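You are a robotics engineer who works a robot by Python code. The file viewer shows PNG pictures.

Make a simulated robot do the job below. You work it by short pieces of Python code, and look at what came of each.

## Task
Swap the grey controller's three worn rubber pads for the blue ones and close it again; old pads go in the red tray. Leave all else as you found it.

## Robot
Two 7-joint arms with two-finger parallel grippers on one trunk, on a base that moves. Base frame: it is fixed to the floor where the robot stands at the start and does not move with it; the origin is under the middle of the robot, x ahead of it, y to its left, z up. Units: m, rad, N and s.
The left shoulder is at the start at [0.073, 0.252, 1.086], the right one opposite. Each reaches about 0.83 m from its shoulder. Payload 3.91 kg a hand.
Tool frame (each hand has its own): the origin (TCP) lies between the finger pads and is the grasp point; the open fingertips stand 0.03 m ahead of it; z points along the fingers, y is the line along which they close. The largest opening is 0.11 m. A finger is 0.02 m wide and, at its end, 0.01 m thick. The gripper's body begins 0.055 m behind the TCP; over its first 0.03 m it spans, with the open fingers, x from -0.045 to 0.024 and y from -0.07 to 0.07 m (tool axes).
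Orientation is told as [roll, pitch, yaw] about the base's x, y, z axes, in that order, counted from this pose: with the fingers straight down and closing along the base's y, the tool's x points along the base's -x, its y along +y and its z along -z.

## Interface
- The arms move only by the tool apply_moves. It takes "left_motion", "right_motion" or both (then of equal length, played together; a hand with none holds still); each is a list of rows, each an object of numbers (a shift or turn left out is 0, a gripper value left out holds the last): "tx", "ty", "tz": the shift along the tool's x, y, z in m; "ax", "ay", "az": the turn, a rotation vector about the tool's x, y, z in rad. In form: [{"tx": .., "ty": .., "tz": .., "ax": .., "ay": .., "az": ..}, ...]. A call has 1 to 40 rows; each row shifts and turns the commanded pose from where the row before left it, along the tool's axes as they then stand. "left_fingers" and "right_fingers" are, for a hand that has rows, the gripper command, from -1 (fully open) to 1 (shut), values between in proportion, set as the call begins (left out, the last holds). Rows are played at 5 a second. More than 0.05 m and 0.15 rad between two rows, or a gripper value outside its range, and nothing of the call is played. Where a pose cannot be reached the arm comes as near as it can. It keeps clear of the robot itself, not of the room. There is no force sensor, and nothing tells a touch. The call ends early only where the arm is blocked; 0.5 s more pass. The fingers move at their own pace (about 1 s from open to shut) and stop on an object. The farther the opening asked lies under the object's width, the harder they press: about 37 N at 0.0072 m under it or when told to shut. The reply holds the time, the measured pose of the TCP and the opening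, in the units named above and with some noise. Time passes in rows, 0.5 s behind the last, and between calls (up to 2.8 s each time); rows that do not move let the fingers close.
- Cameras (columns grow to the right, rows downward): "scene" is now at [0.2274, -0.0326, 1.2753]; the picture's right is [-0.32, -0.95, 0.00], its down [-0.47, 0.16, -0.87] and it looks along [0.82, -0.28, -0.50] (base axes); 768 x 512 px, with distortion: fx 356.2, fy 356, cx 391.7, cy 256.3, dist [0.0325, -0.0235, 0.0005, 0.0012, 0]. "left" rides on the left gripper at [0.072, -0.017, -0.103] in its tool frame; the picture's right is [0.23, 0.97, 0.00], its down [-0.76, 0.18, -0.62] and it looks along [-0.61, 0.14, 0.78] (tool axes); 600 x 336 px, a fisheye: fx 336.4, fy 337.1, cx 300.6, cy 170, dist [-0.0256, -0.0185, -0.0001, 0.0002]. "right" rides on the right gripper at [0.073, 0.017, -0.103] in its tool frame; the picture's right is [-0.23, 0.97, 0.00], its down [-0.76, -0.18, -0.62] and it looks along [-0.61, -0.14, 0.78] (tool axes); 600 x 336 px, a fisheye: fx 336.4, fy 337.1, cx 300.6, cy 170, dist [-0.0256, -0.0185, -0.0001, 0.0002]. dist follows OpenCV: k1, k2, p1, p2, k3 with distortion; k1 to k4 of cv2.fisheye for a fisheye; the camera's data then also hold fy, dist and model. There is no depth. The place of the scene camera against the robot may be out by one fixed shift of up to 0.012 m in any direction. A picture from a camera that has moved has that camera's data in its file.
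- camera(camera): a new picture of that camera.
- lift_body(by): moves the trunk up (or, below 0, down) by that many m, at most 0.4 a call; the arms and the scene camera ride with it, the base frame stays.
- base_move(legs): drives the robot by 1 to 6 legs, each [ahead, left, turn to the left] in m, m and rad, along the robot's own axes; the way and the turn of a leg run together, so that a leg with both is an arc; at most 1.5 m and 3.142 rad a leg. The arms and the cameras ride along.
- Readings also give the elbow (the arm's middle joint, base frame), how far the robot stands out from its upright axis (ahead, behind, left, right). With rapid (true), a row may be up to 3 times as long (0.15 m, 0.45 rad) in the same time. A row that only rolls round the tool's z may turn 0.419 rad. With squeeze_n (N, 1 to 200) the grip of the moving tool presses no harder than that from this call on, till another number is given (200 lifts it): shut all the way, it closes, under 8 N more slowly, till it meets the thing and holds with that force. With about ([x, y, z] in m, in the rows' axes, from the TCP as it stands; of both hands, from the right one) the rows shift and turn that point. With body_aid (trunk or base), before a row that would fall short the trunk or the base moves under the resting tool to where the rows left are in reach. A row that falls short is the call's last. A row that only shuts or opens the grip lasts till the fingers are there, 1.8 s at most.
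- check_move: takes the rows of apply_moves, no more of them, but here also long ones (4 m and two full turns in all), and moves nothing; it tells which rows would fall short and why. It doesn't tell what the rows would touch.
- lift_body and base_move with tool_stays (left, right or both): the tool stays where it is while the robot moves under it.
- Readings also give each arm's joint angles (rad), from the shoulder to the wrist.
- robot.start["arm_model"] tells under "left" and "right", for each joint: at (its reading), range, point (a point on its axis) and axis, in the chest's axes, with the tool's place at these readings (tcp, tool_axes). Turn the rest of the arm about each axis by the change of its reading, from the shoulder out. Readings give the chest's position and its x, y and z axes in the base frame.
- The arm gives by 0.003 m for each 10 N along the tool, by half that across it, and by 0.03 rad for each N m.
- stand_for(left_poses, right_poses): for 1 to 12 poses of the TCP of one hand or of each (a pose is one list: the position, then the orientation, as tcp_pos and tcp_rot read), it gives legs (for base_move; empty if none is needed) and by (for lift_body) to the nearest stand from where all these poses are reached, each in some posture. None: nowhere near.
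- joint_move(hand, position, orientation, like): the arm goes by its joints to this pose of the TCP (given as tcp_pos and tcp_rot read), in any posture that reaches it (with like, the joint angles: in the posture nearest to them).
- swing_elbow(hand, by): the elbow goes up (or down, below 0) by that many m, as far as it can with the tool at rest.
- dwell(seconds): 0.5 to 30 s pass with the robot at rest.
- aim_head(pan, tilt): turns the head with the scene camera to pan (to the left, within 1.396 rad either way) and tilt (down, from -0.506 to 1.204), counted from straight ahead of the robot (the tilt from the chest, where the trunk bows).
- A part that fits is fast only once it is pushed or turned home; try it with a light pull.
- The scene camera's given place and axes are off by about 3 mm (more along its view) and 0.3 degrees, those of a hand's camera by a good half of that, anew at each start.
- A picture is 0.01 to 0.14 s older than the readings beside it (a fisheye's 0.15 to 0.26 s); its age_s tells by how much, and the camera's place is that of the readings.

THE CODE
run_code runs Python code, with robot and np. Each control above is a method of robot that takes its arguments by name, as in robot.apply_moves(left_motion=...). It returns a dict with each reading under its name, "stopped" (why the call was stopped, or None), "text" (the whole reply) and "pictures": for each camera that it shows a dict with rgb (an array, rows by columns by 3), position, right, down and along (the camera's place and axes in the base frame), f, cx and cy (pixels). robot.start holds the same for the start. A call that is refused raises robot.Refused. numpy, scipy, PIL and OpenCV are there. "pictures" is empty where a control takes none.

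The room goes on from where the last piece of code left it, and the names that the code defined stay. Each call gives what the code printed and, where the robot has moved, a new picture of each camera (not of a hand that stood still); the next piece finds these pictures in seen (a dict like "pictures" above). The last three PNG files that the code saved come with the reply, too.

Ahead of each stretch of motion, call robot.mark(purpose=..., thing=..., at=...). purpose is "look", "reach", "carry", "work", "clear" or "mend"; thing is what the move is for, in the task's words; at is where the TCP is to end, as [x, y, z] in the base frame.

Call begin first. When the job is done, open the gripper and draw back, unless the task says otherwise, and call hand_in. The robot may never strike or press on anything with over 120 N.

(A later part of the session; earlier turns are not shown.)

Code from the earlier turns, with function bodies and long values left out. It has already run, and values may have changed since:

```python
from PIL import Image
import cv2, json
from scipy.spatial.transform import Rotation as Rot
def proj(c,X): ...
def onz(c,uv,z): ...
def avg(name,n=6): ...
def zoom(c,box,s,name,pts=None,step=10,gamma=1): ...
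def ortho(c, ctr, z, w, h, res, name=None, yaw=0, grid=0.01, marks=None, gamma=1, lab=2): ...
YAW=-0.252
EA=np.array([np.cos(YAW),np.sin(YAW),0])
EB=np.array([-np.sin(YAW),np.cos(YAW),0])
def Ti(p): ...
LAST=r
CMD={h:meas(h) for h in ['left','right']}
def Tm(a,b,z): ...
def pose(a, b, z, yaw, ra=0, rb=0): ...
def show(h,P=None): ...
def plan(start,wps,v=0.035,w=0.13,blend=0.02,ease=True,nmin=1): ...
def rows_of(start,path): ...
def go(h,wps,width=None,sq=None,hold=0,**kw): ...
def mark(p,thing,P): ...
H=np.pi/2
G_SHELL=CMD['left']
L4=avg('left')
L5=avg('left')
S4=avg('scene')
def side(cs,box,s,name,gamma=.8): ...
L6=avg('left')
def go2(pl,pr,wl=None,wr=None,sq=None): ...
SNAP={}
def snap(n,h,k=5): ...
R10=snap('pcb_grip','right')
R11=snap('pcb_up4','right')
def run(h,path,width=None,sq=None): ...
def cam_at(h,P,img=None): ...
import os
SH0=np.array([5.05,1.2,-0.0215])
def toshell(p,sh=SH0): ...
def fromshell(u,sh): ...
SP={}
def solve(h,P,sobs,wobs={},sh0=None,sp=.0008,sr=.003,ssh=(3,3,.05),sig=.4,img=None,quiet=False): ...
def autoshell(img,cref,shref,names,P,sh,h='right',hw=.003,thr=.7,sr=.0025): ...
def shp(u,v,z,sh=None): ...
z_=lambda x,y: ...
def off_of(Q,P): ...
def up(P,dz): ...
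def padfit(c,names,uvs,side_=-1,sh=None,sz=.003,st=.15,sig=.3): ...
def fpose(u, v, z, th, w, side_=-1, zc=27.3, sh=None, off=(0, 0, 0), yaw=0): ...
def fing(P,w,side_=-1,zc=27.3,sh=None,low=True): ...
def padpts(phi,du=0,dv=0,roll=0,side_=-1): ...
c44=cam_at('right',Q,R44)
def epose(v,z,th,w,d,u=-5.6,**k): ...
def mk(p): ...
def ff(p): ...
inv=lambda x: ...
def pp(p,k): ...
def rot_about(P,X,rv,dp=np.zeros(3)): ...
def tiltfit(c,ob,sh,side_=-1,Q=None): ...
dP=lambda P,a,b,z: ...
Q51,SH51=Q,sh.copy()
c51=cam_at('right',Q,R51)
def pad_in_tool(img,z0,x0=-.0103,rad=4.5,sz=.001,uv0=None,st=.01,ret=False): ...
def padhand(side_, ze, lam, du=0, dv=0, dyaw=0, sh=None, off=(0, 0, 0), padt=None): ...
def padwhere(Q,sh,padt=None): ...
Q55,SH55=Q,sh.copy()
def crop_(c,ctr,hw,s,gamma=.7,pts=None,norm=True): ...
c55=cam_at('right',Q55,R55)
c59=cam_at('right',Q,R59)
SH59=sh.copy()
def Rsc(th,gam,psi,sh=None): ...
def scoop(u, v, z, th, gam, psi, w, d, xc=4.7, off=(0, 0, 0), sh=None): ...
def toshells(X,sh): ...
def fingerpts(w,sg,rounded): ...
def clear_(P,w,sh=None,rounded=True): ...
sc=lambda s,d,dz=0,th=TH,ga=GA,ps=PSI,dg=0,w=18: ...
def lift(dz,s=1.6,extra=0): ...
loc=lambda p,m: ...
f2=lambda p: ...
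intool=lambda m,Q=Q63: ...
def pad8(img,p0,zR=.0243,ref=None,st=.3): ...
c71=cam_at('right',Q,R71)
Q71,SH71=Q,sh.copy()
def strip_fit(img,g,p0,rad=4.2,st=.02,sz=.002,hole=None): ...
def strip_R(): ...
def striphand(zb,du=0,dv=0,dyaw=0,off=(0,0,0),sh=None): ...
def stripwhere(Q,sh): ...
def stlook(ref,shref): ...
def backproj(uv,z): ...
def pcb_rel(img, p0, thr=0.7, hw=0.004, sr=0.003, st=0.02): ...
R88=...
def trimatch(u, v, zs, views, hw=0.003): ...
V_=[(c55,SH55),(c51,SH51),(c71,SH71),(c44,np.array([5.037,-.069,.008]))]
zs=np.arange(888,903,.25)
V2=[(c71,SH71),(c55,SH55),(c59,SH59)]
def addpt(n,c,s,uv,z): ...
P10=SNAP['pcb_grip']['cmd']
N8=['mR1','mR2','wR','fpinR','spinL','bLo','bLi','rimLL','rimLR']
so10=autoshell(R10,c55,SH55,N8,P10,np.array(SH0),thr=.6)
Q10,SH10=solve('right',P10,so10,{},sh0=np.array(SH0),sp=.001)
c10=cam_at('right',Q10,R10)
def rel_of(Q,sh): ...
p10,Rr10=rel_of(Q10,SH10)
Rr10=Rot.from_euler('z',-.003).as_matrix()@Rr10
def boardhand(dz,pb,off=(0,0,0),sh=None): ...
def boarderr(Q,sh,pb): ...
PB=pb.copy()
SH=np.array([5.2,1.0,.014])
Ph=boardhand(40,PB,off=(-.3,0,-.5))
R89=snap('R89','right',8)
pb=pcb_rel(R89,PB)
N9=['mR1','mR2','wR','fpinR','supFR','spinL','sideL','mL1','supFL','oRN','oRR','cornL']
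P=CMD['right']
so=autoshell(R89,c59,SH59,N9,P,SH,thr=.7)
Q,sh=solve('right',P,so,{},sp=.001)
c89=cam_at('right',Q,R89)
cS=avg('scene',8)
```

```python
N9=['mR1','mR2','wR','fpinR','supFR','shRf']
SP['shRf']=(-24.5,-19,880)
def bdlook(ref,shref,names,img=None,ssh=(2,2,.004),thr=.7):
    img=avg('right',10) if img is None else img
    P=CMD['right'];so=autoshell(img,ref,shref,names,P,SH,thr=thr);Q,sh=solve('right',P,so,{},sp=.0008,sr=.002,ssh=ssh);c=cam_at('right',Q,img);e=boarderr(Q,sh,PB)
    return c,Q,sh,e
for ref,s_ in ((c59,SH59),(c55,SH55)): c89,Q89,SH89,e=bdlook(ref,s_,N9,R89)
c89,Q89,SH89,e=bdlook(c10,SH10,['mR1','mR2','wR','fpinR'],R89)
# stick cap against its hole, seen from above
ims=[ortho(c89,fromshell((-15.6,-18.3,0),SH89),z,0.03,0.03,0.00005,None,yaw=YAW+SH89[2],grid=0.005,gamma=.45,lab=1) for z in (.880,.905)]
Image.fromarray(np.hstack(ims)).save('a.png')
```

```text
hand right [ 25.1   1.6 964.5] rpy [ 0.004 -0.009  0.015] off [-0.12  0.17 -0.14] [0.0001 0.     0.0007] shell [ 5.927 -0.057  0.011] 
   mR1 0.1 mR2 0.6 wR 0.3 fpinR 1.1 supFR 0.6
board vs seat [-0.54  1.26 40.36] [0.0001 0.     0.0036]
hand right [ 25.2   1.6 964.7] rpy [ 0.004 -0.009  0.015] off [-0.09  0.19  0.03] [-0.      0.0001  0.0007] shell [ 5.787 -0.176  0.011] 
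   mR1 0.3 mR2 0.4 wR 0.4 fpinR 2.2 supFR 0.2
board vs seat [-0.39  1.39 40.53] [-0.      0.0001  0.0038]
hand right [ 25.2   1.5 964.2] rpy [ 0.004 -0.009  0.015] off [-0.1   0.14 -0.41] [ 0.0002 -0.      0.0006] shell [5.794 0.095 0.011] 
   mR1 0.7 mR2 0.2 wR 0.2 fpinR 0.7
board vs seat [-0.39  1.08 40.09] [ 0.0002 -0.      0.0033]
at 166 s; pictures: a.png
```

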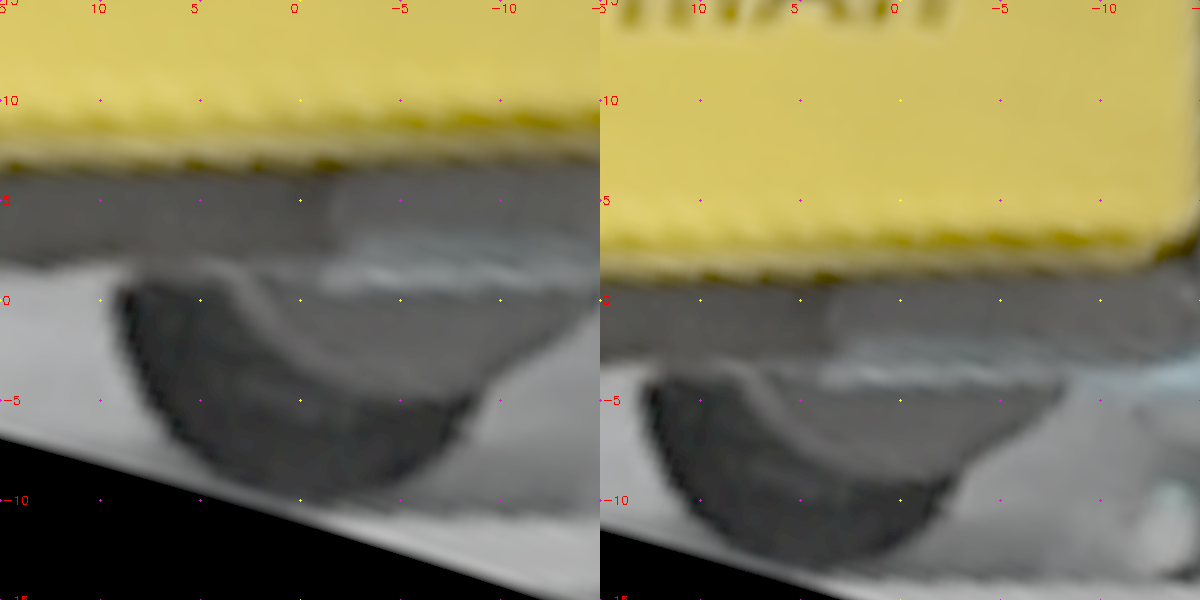

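```python
SH=SH89.copy()
P0=CMD['right'];P2=rot_about(P0,P0[0],np.array([0,0,-.002]),(EA*.4-EB*1.0+np.array([0,0,-17.5]))/1000)
r=go('right',[P2],v=.006,hold=3)
N10=['mR1','mR2','wR','fpinR','supFR','sideL','spinL']
R90=avg('right',10)
c90,Q90,SH90,e=bdlook(c10,SH10,['mR1','mR2','wR','fpinR'],R90)
c90,Q90,SH90,e=bdlook(c55,SH55,['mR1','mR2','wR','supFR'],R90)
zoom(R90,(60,0,480,170),4,'a.png',gamma=.6,pts=proj(c90,np.array([fromshell(SP[k],SH90) for k in N10+['cornL','bLo','bLi']])),step=20)
```

```text
t167.9 right [ 24.6  -0.8 945.6] rpy [ 0.007 -0.006  0.017] err [-1.1 -1.2 -1.6] [0.003 0.003 0.004] w 10.6
hand right [ 25.7   0.4 946.7] rpy [ 0.004 -0.009  0.013] off [ 0.03  0.   -0.46] [ 0.0003 -0.0001  0.0006] shell [5.585 0.069 0.009] 
   mR1 0.6 mR2 0.4 wR 0.4 fpinR 1.2
board vs seat [ 0.35  0.02 22.54] [ 0.0003 -0.0001  0.0037]
hand right [ 25.7   0.4 946.9] rpy [ 0.004 -0.009  0.013] off [ 0.05  0.01 -0.28] [0.0002 0.0001 0.0004] shell [5.463 0.044 0.01 ] 
   mR1 0.3 mR2 0.6 wR 0.6 supFR 0.2
board vs seat [ 0.49  0.03 22.72] [0.0002 0.0001 0.0027]
at 168 s; pictures: scene, right, a.png
```

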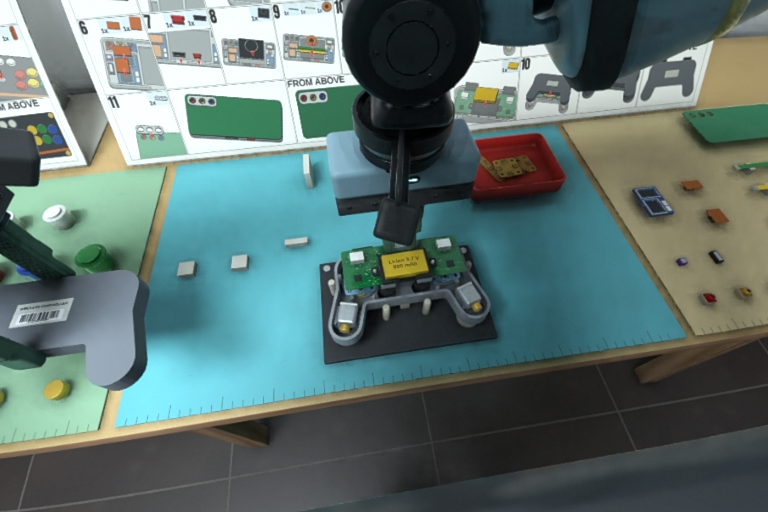

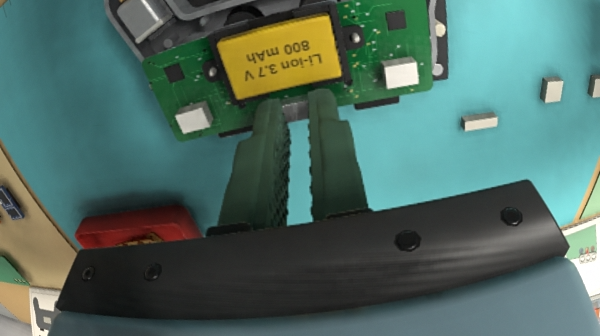

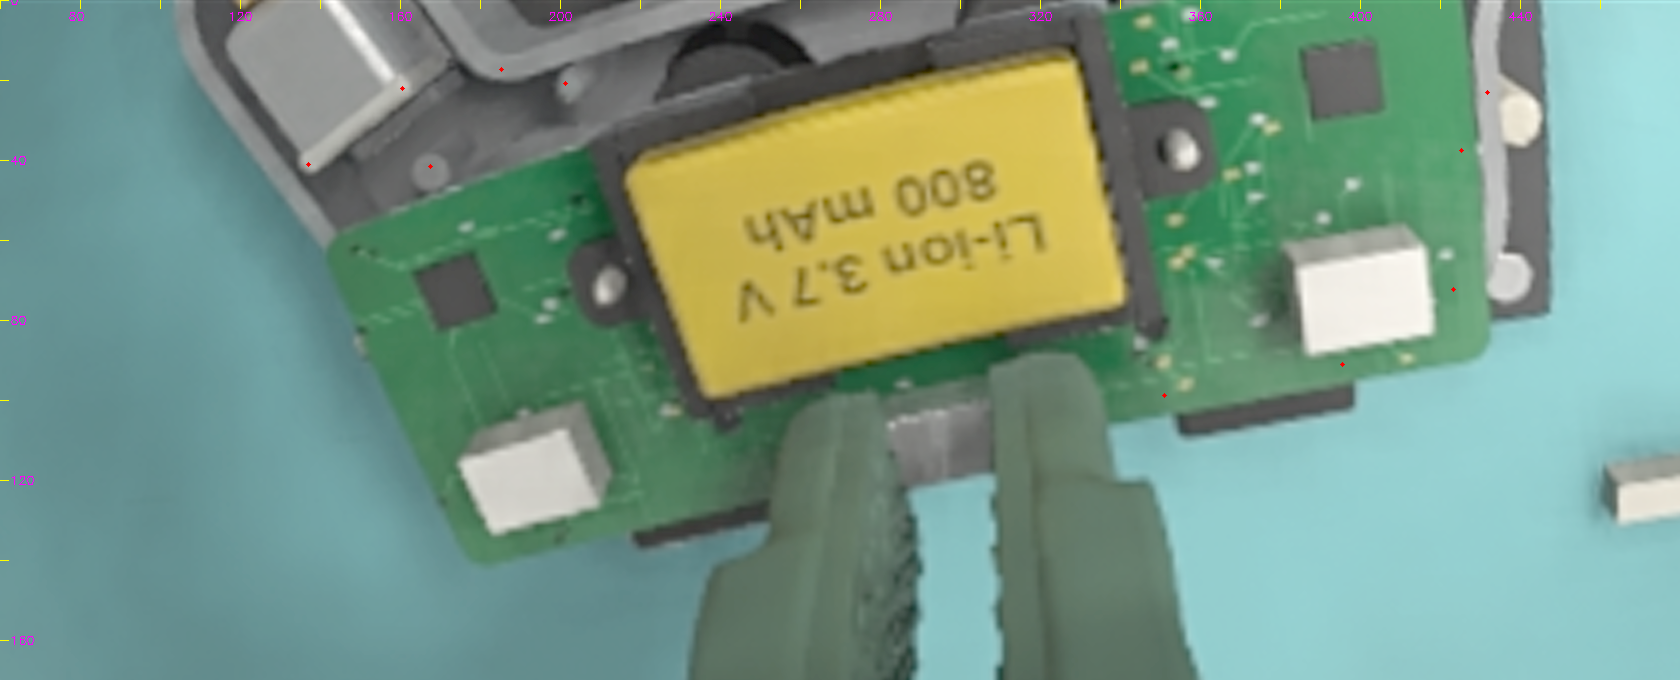

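```python
SH=SH90.copy()
r=go('right',[dP(CMD['right'],-.3,0,-16.8)],v=.004,hold=3)
R91=avg('right',10);pb=pcb_rel(R91,PB)
addpt('bLo2',c10,SH10,(408.5,123),893.6);addpt('bLi2',c10,SH10,(360,131),893.6);addpt('bRo2',c10,SH10,(210,160),893.6)
N11=['mR1','mR2','wR','fpinR','spinL','bLo','bLi','bLo2','bLi2','bRo2','cornL']
c91,Q91,SH91,e=bdlook(c10,SH10,N11,R91,ssh=(2,2,.02))
zoom(R91,(60,0,480,170),4,'a.png',gamma=.6,pts=proj(c91,np.array([fromshell(SP[k],SH91) for k in N11+['postR','postL']])),step=20)
```

```text
t169.8 right [ 23.9   1.4 929.8] rpy [ 0.007 -0.006  0.017] err [-1.5  1.  -0.6] [0.003 0.003 0.004] w 10.6
board vs ref grip [ 0.42 -0.   -0.25] [ 0.0029  0.0039 -0.0018] n 13 res 0.24
hand right [ 25.3   0.3 928.8] rpy [ 0.005 -0.009  0.013] off [-0.04 -0.09 -1.56] [ 0.0005 -0.0003  0.0001] shell [5.714 0.59  0.001] 
   mR1 0.4 mR2 0.3 wR 0.4 fpinR 0.4 spinL 0.3 bLo 0.1 bLi 0.4 bLo2 0.2 bLi2 0.2 bRo2 0.6 cornL 2.0
board vs seat [-0.15 -0.5   4.64] [ 0.0005 -0.0003  0.0108]
at 170 s; pictures: scene, right, a.png
```

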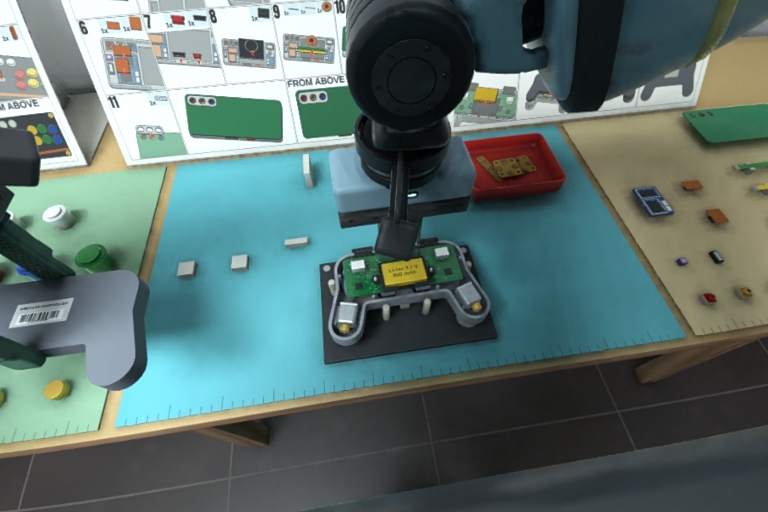

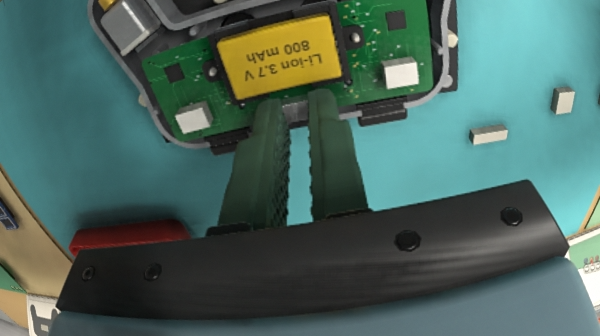

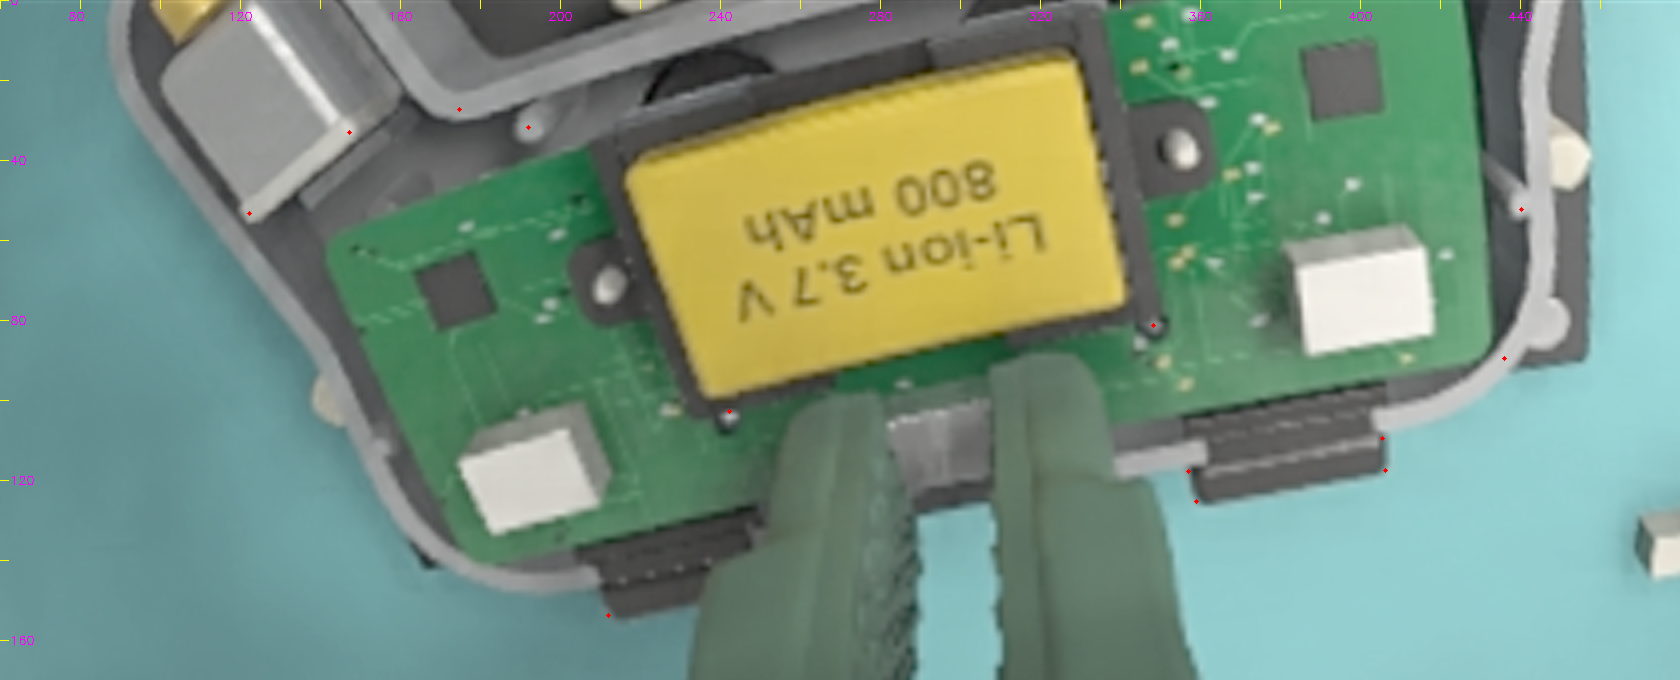

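```python
R91=avg('right',20)
pp_=proj(c91,np.array([fromshell(SP[k],SH91) for k in ('postR','postL')]))
Image.fromarray(np.vstack([np.hstack([crop_(x,(241,105),10,22,gamma=.6,pts=p_),crop_(x,(348,82),10,22,gamma=.6,pts=p_)]) for x,p_ in ((R91,pp_),(R88,None))]).astype(np.uint8)).save('a.png')
Image.fromarray(np.vstack([np.hstack([crop_(x,(241,105),10,22,gamma=.6),crop_(x,(348,82),10,22,gamma=.6)]) for x in (R10,R11)])).save('b.png')
```

```text
at 170 s; pictures: a.png, b.png
```

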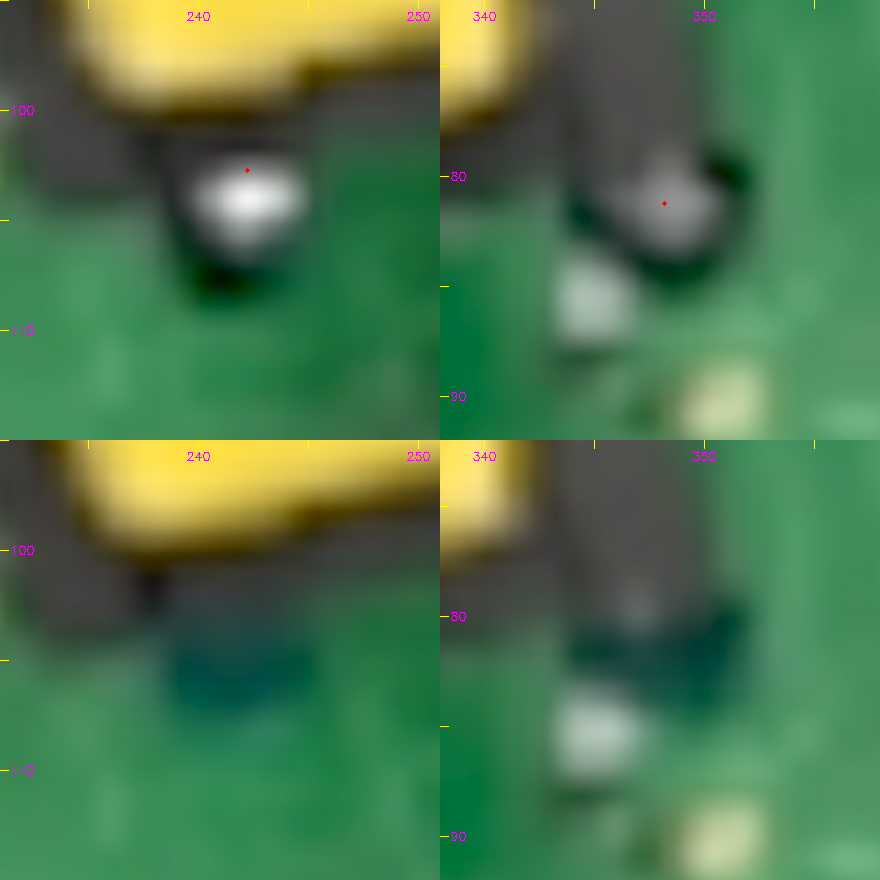

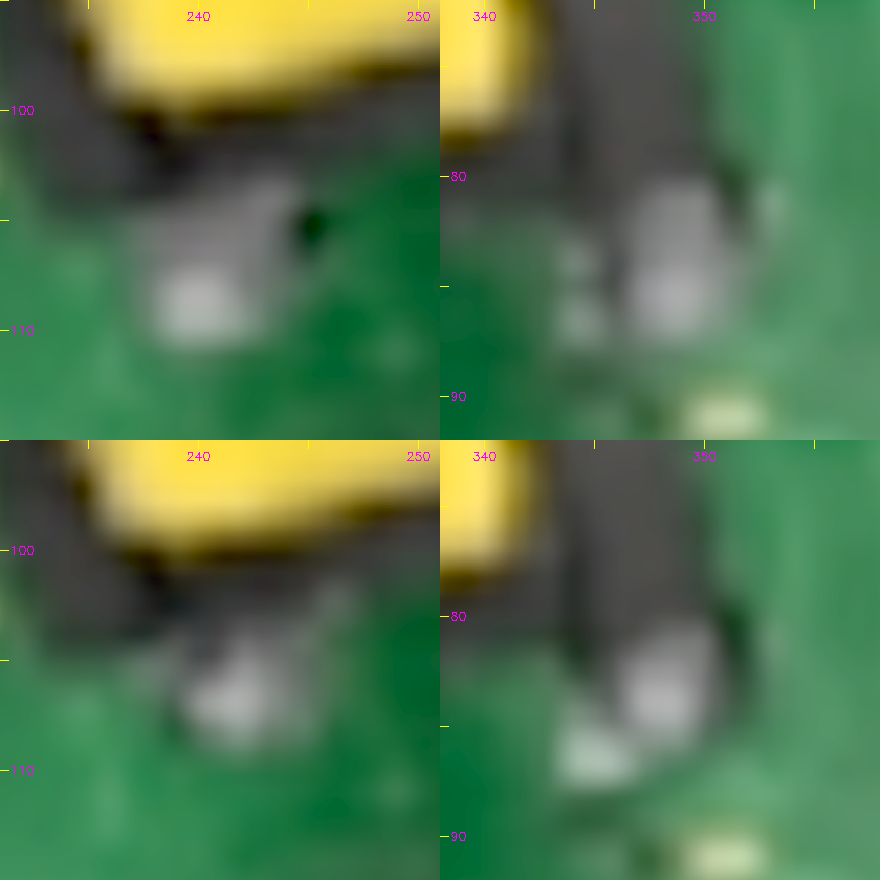

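```python
SH=SH91.copy();P0=CMD['right']
path=[rot_about(P0,P0[0]+P0[1]@np.array([.008,0,0]),np.array([0,0,-.005*min(1,f*3)]),(EB*.15*min(1,f*3)+np.array([0,0,-5.4*f]))/1000) for f in (.15,.4,.65,.88,1)]
r=run('right',path+[path[-1]]*3)
R92=avg('right',10);pb=pcb_rel(R92,PB)
c92,Q92,SH92,e=bdlook(c10,SH10,N11[:-1],R92,ssh=(2,2,.02))
side([R10,R92],(80,0,480,170),4,'a.png',gamma=.7)
```

```text
t171.5 right [ 25.3   0.1 924.7] rpy [ 0.005 -0.009  0.008] err [-0.1 -0.4 -0.3] [0.001 0.    0.   ] w 10.6
board vs ref grip [ 0.44 -0.02 -0.35] [0.008  0.0027 0.001 ] n 13 res 0.42
hand right [ 25.3   0.5 924.1] rpy [ 0.004 -0.01   0.008] off [-0.03 -0.01 -0.87] [-0.0001 -0.0006 -0.    ] shell [5.923 0.627 0.004] 
   mR1 0.3 mR2 0.2 wR 0.3 fpinR 0.2 spinL 0.1 bLo 0.2 bLi 0.3 bLo2 0.3 bLi2 0.4 bRo2 0.5
board vs seat [-0.34 -0.35 -0.08] [-0.0001 -0.0006  0.0028]
at 172 s; pictures: scene, right, a.png
```

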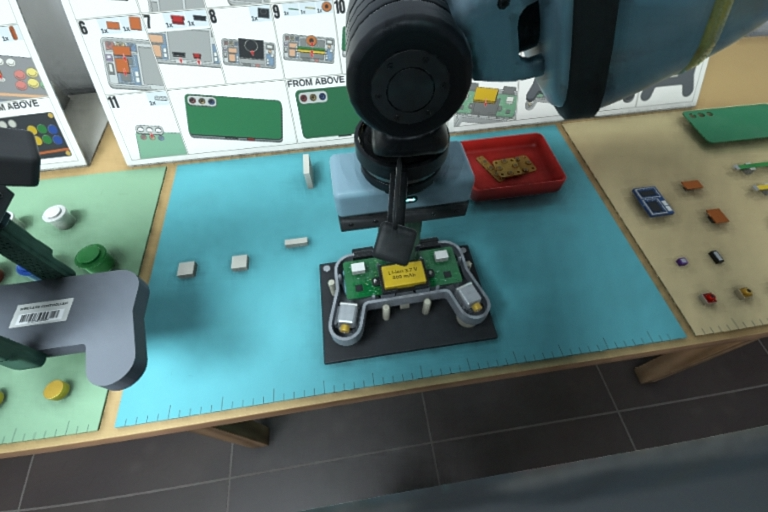

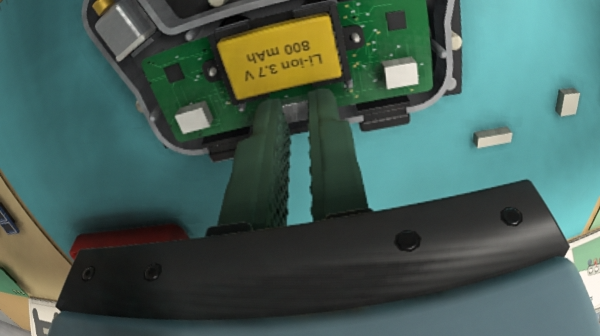

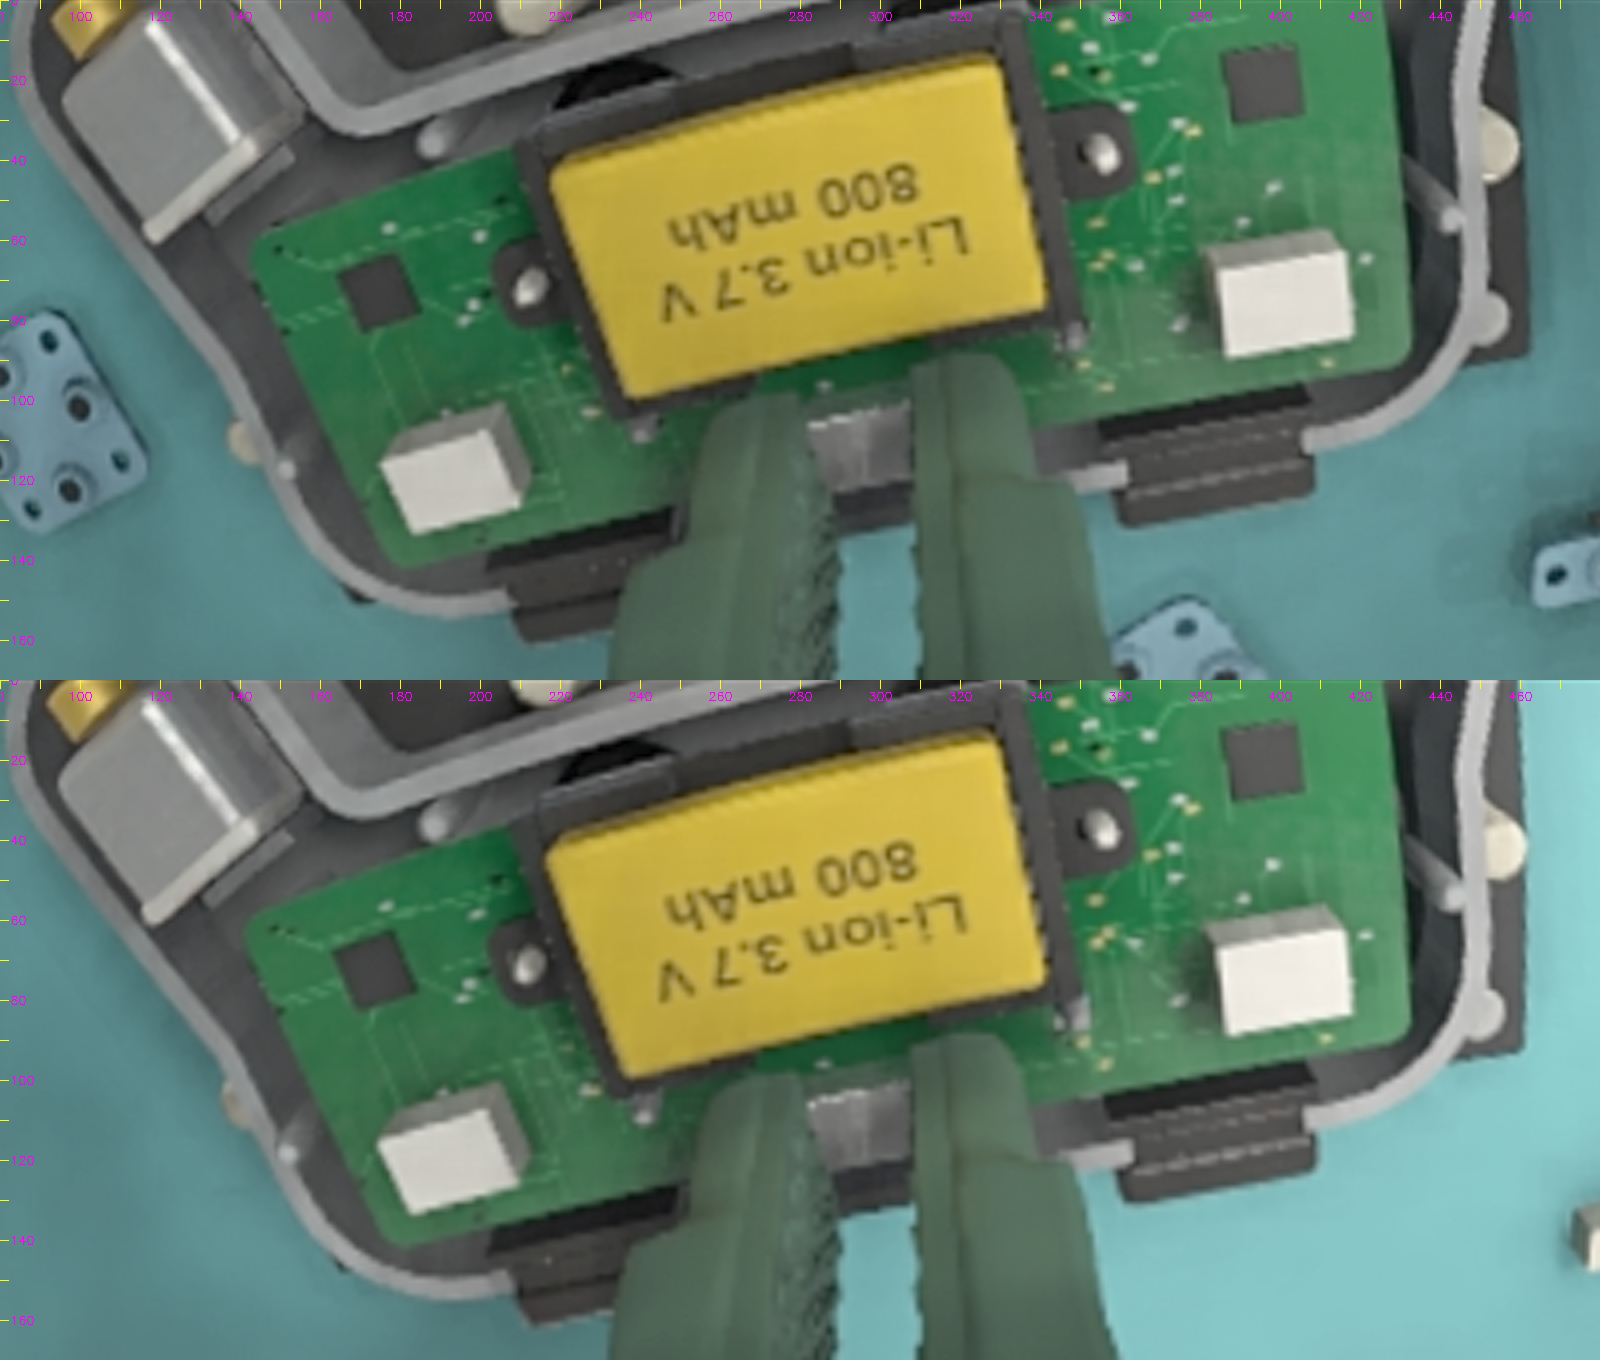

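```python
SH=SH92.copy();P0=CMD['right'];Pu=up(P0,22)
RP=pose(20,-190,1000,0)
mark('clear','circuit board',RP)
r=run('right',[P0,P0,up(P0,4),up(P0,13),Pu,Pu,Pu,Pu],width=21)
R93=avg('right',10)
P=CMD['right'];so=autoshell(R93,c10,SH10,N11[:-1],P,SH);Q,sh=solve('right',P,so,{},sp=.001);c93=cam_at('right',Q,R93);Q93,SH93=Q,sh.copy()
pb=pcb_rel(R93,[0.0004,0,.0215,0,0,0]);ctr=np.array([0,0,.0303])
print('board point in shell now',toshell(Q[0]+Q[1]@(ctr+pb[:3]),sh).round(2),'at first',toshell(Q10[0]+Q10[1]@ctr,SH10).round(2))
Image.fromarray(np.vstack([np.array(Image.fromarray((255*(x['rgb']/255.)**.75).astype(np.uint8)).resize((1200,672),Image.BICUBIC)) for x in (L4,L5,L6)])).save('a.png')
print([ (n,np.round(Ti(globals()[n]['position'])*1000,1).tolist()) for n in ('L1','L2','L3','L4','L5','L6')])
```

```text
t173.7 right [ 23.9   2.  946.3] rpy [ 0.005 -0.009  0.008] err [-1.5  1.5 -0.7] [0.001 0.    0.   ] w 20.6
hand right [ 25.3   0.6 945.2] rpy [ 0.004 -0.01   0.008] off [-0.07  0.07 -1.75] [ 0.0001 -0.0007 -0.    ] shell [ 6.551 -0.035  0.006] 
   mR1 0.3 mR2 0.3 wR 0.3 fpinR 0.2 spinL 0.1 bLo 0.1 bLi 0.3 bLo2 0.4 bLi2 0.9 bRo2 0.2
board vs ref grip [-0.24 -0.99 21.68] [0.0184 0.018  0.0043] n 13 res 0.41
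board point in shell now [ 19.49  -0.26 893.23] at first [ 19.65   0.28 893.89]
[('L1', [16.7, 68.4, 1206.3]), ('L2', [19.2, -70.9, 1088.1]), ('L3', [23.1, -71.9, 1032.5]), ('L4', [22.5, -70.8, 1032.4]), ('L5', [20.7, -71.0, 1035.8]), ('L6', [20.3, -71.8, 1031.8])]
at 174 s; pictures: scene, right
```

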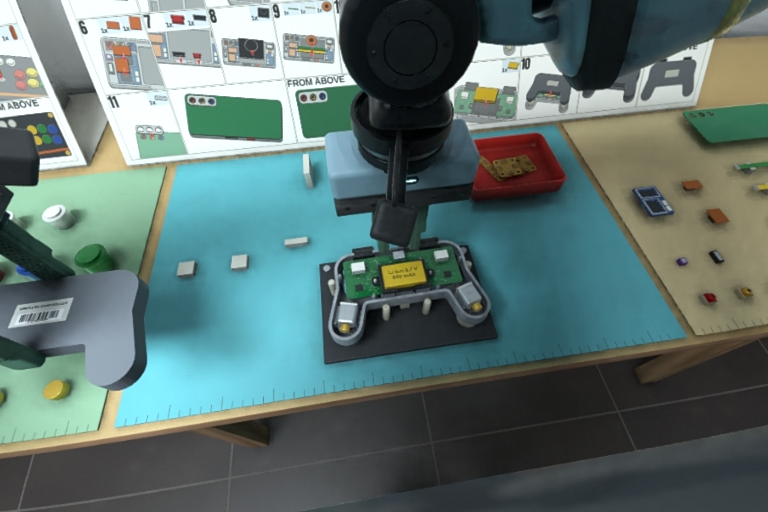

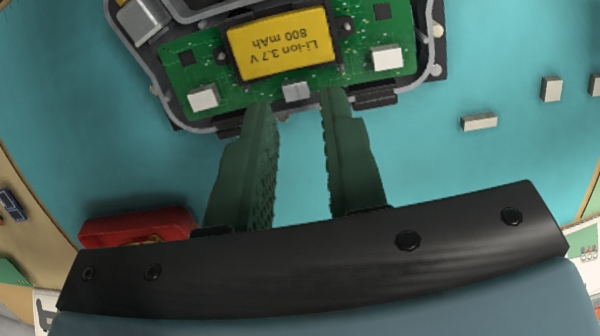

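```python
L7=avg('left',8)
g_=lambda x:np.array(Image.fromarray((255*(x['rgb']/255.)**.75).astype(np.uint8)).resize((1200,672),Image.BICUBIC))
Image.fromarray(np.vstack([g_(L4),g_(L7)])).save('l1.png')
print(show('left',CMD['left']),show('left',G_SHELL),LAST['left_grip_width'])
```

```text
left [-25. 300. 985.] rpy [0.    0.    1.565] left [  3.9   2.  930. ] rpy [0.    0.    1.565] 0.0633
at 174 s; pictures: l1.png
```

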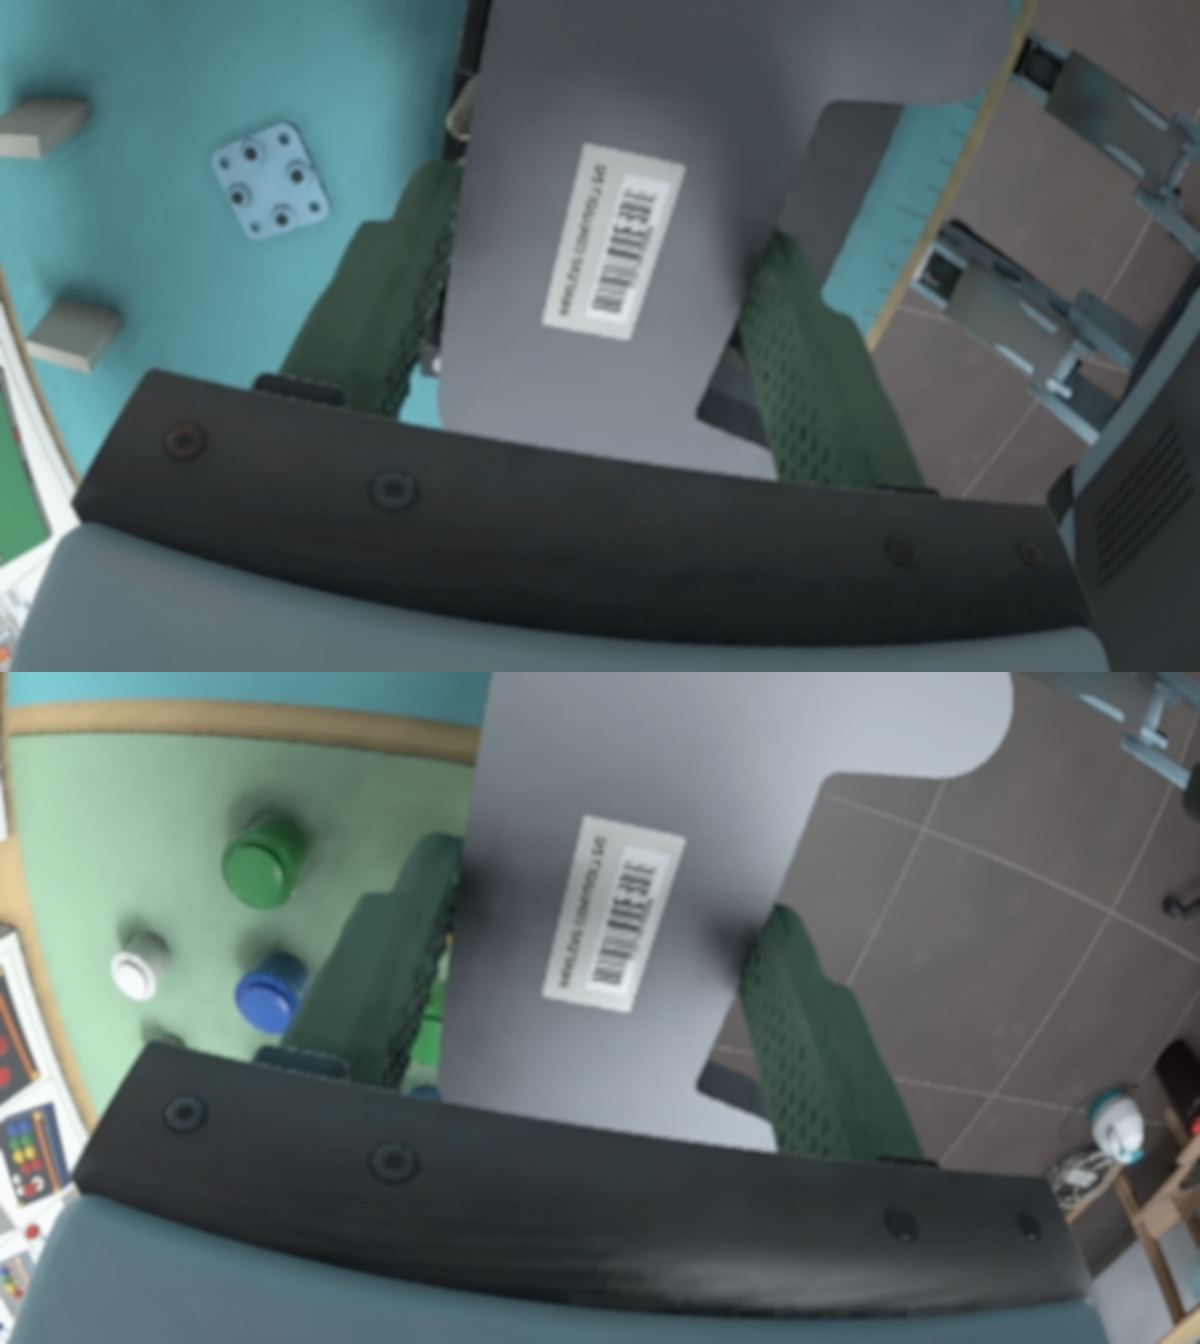

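```python
S94=avg('scene',16)
ims=[]
for n in ('S2','S3','S4','S5','S6','S7'):
    zoom(globals()[n],(305,215,505,370),3,'t.tmp.png',gamma=.8,step=20);ims.append(np.array(Image.open('t.tmp.png')));print(n,np.round(Ti(globals()[n]['position'])*1000,1))
os.remove('t.tmp.png')
Image.fromarray(np.vstack([np.hstack(ims[:3]),np.hstack(ims[3:])])).save('s1.png')
zoom(S94,(305,215,505,370),6,'s2.png',gamma=.8)
```

```text
S2 [-193.1   36.  1232. ]
S3 [-193.2   36.1 1232.4]
S4 [-192.9   36.  1231.8]
S5 [-193.3   36.  1233.1]
S6 [-193.2   34.2 1231.8]
S7 [-193.8   35.9 1234.6]
at 174 s; pictures: s1.png, s2.png
```

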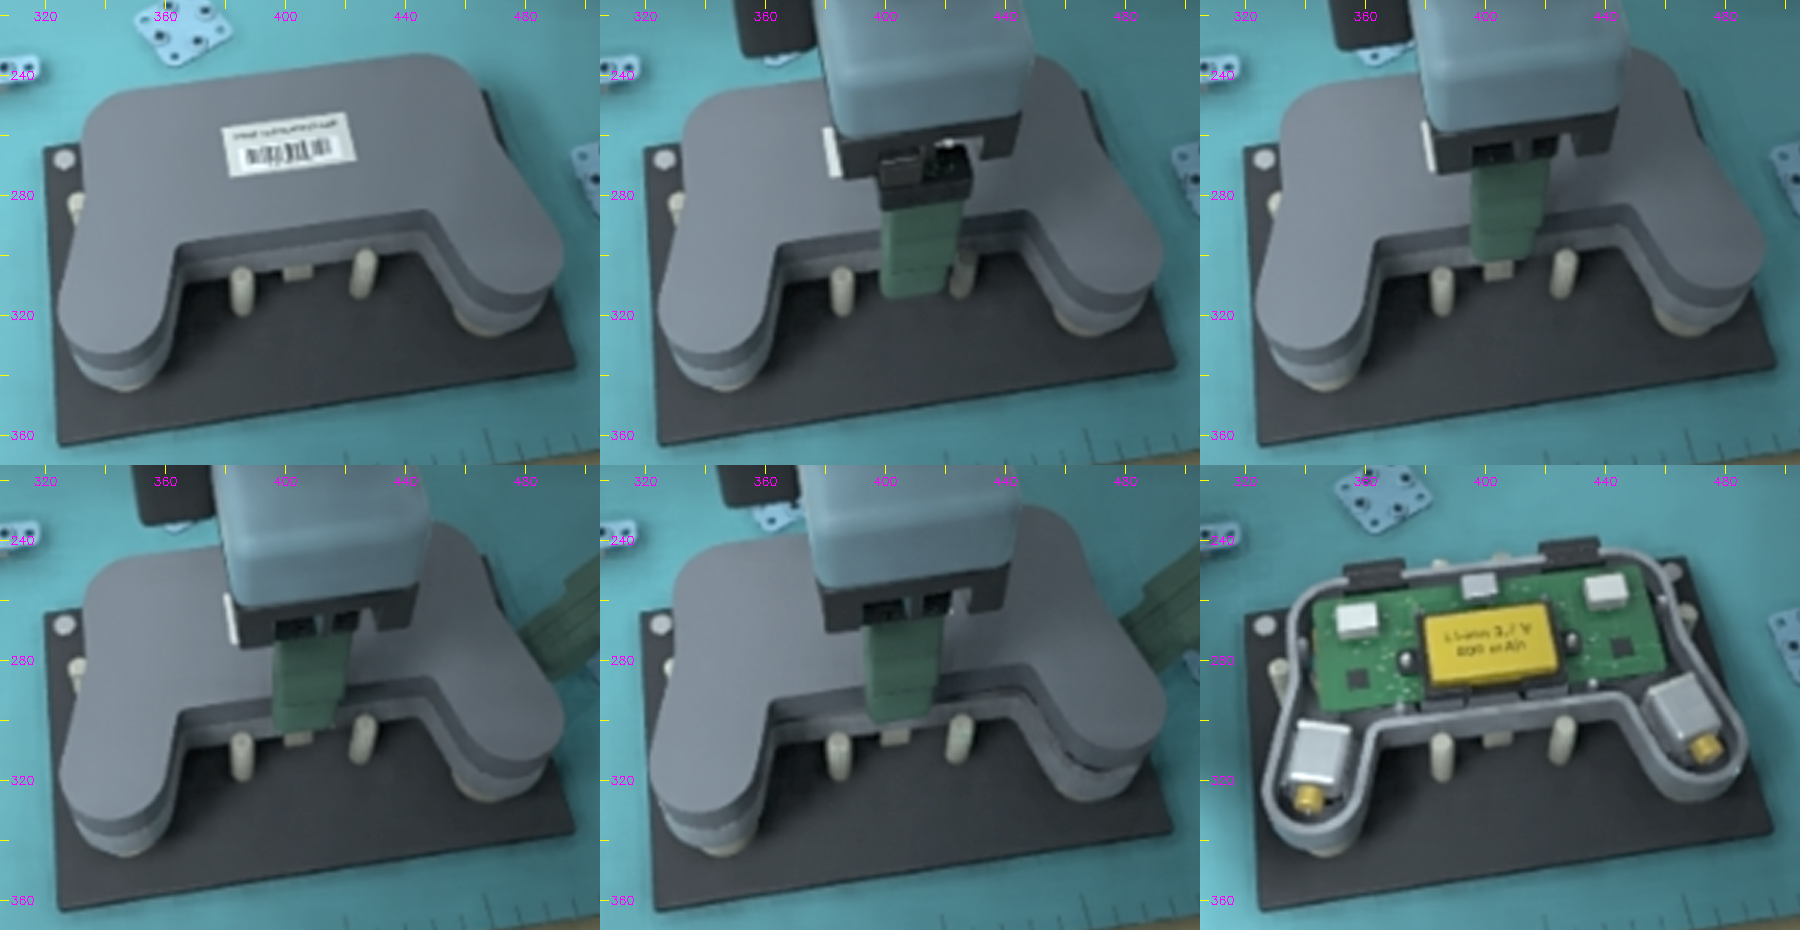

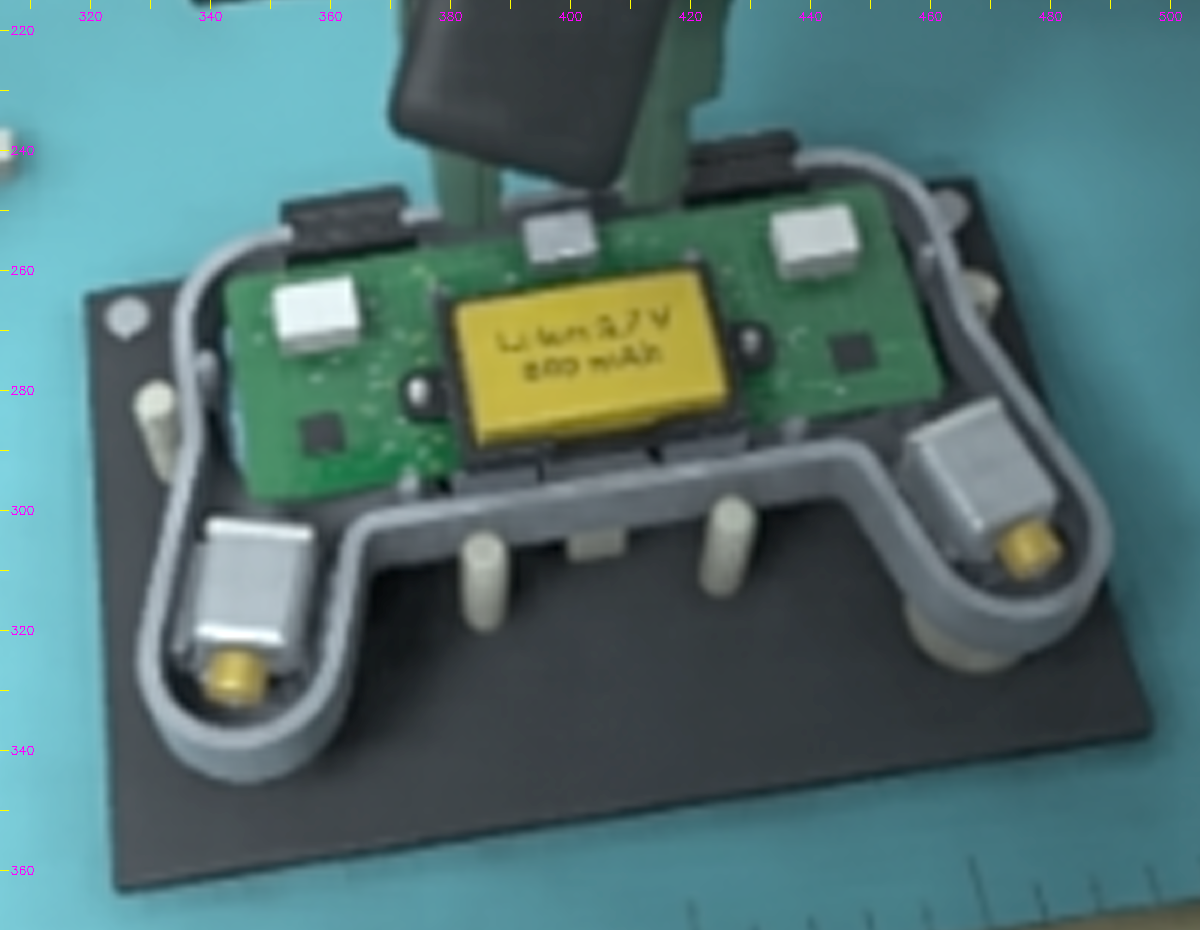

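```python
RP=pose(15,-235,985,0)
LH=pose(3.9+1.0,2-0.4,930+13,H-.006+.01)
pr=plan(CMD['right'],[dP(CMD['right'],0,-12,22),RP],v=.033,blend=.015)
pl=plan(CMD['left'],[dP(LH,0,22,26),LH],v=.028,blend=.02)
print(len(pr),len(pl));pl=[CMD['left']]+pl+[LH]*3;pr=pr+[RP]*(len(pl)-len(pr))
print(robot.check_move(left_motion=rows_of(CMD['left'],pl),right_motion=rows_of(CMD['right'],pr))['text'])
print([(round(Ti(a[0])[1]*1000),round(a[0][2]*1000),round(Ti(b[0])[1]*1000)) for a,b in zip(pl,pr)])
```

```text
9 13
every row is in reach
[(300, 985, -8), (286, 984, -35), (260, 983, -66), (234, 981, -97), (208, 980, -128), (182, 978, -159), (157, 977, -190), (131, 975, -221), (105, 974, -235), (79, 972, -235), (53, 971, -235), (28, 967, -235), (9, 952, -235), (2, 943, -235), (2, 943, -235), (2, 943, -235), (2, 943, -235)]
at 174 s; pictures: scene
```

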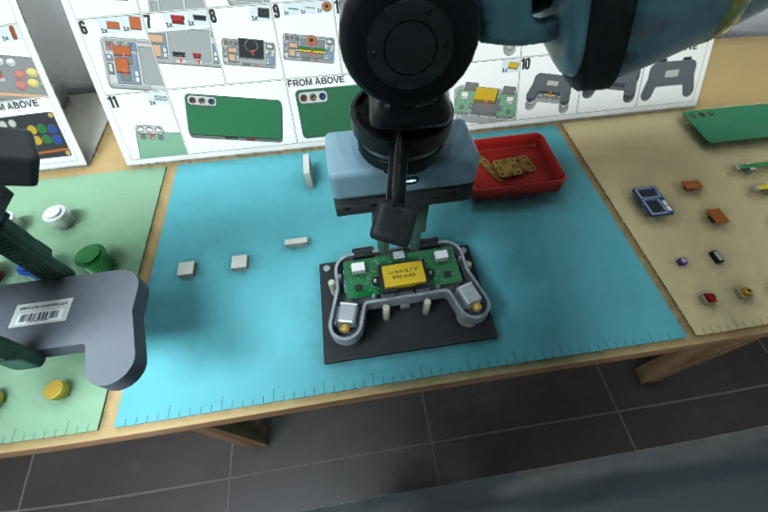

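```python
mark('carry','back shell of the grey controller',pose(4.9,1.6,930,H))
r=go2(pl,pr)
L8=avg('left',10);S95=avg('scene',16)
Image.fromarray(np.vstack([g_(L4),g_(L8)])).save('l1.png')
side([S4,S95],(305,215,505,370),4.5,'s2.png',gamma=.8)
```

```text
t177.2 left [  4.3   1.9 942.2] rpy [0.002 0.003 1.574] err [-0.6  0.3 -0.8] [-0.003  0.002 -0.001] w 63.3
t177.2 right [  12.  -236.4  985.2] rpy [ 0.001 -0.001  0.   ] err [-3.  -1.4  0.2] [ 0.001 -0.001  0.   ] w 20.6
at 177 s; pictures: scene, right, left, l1.png, s2.png
```

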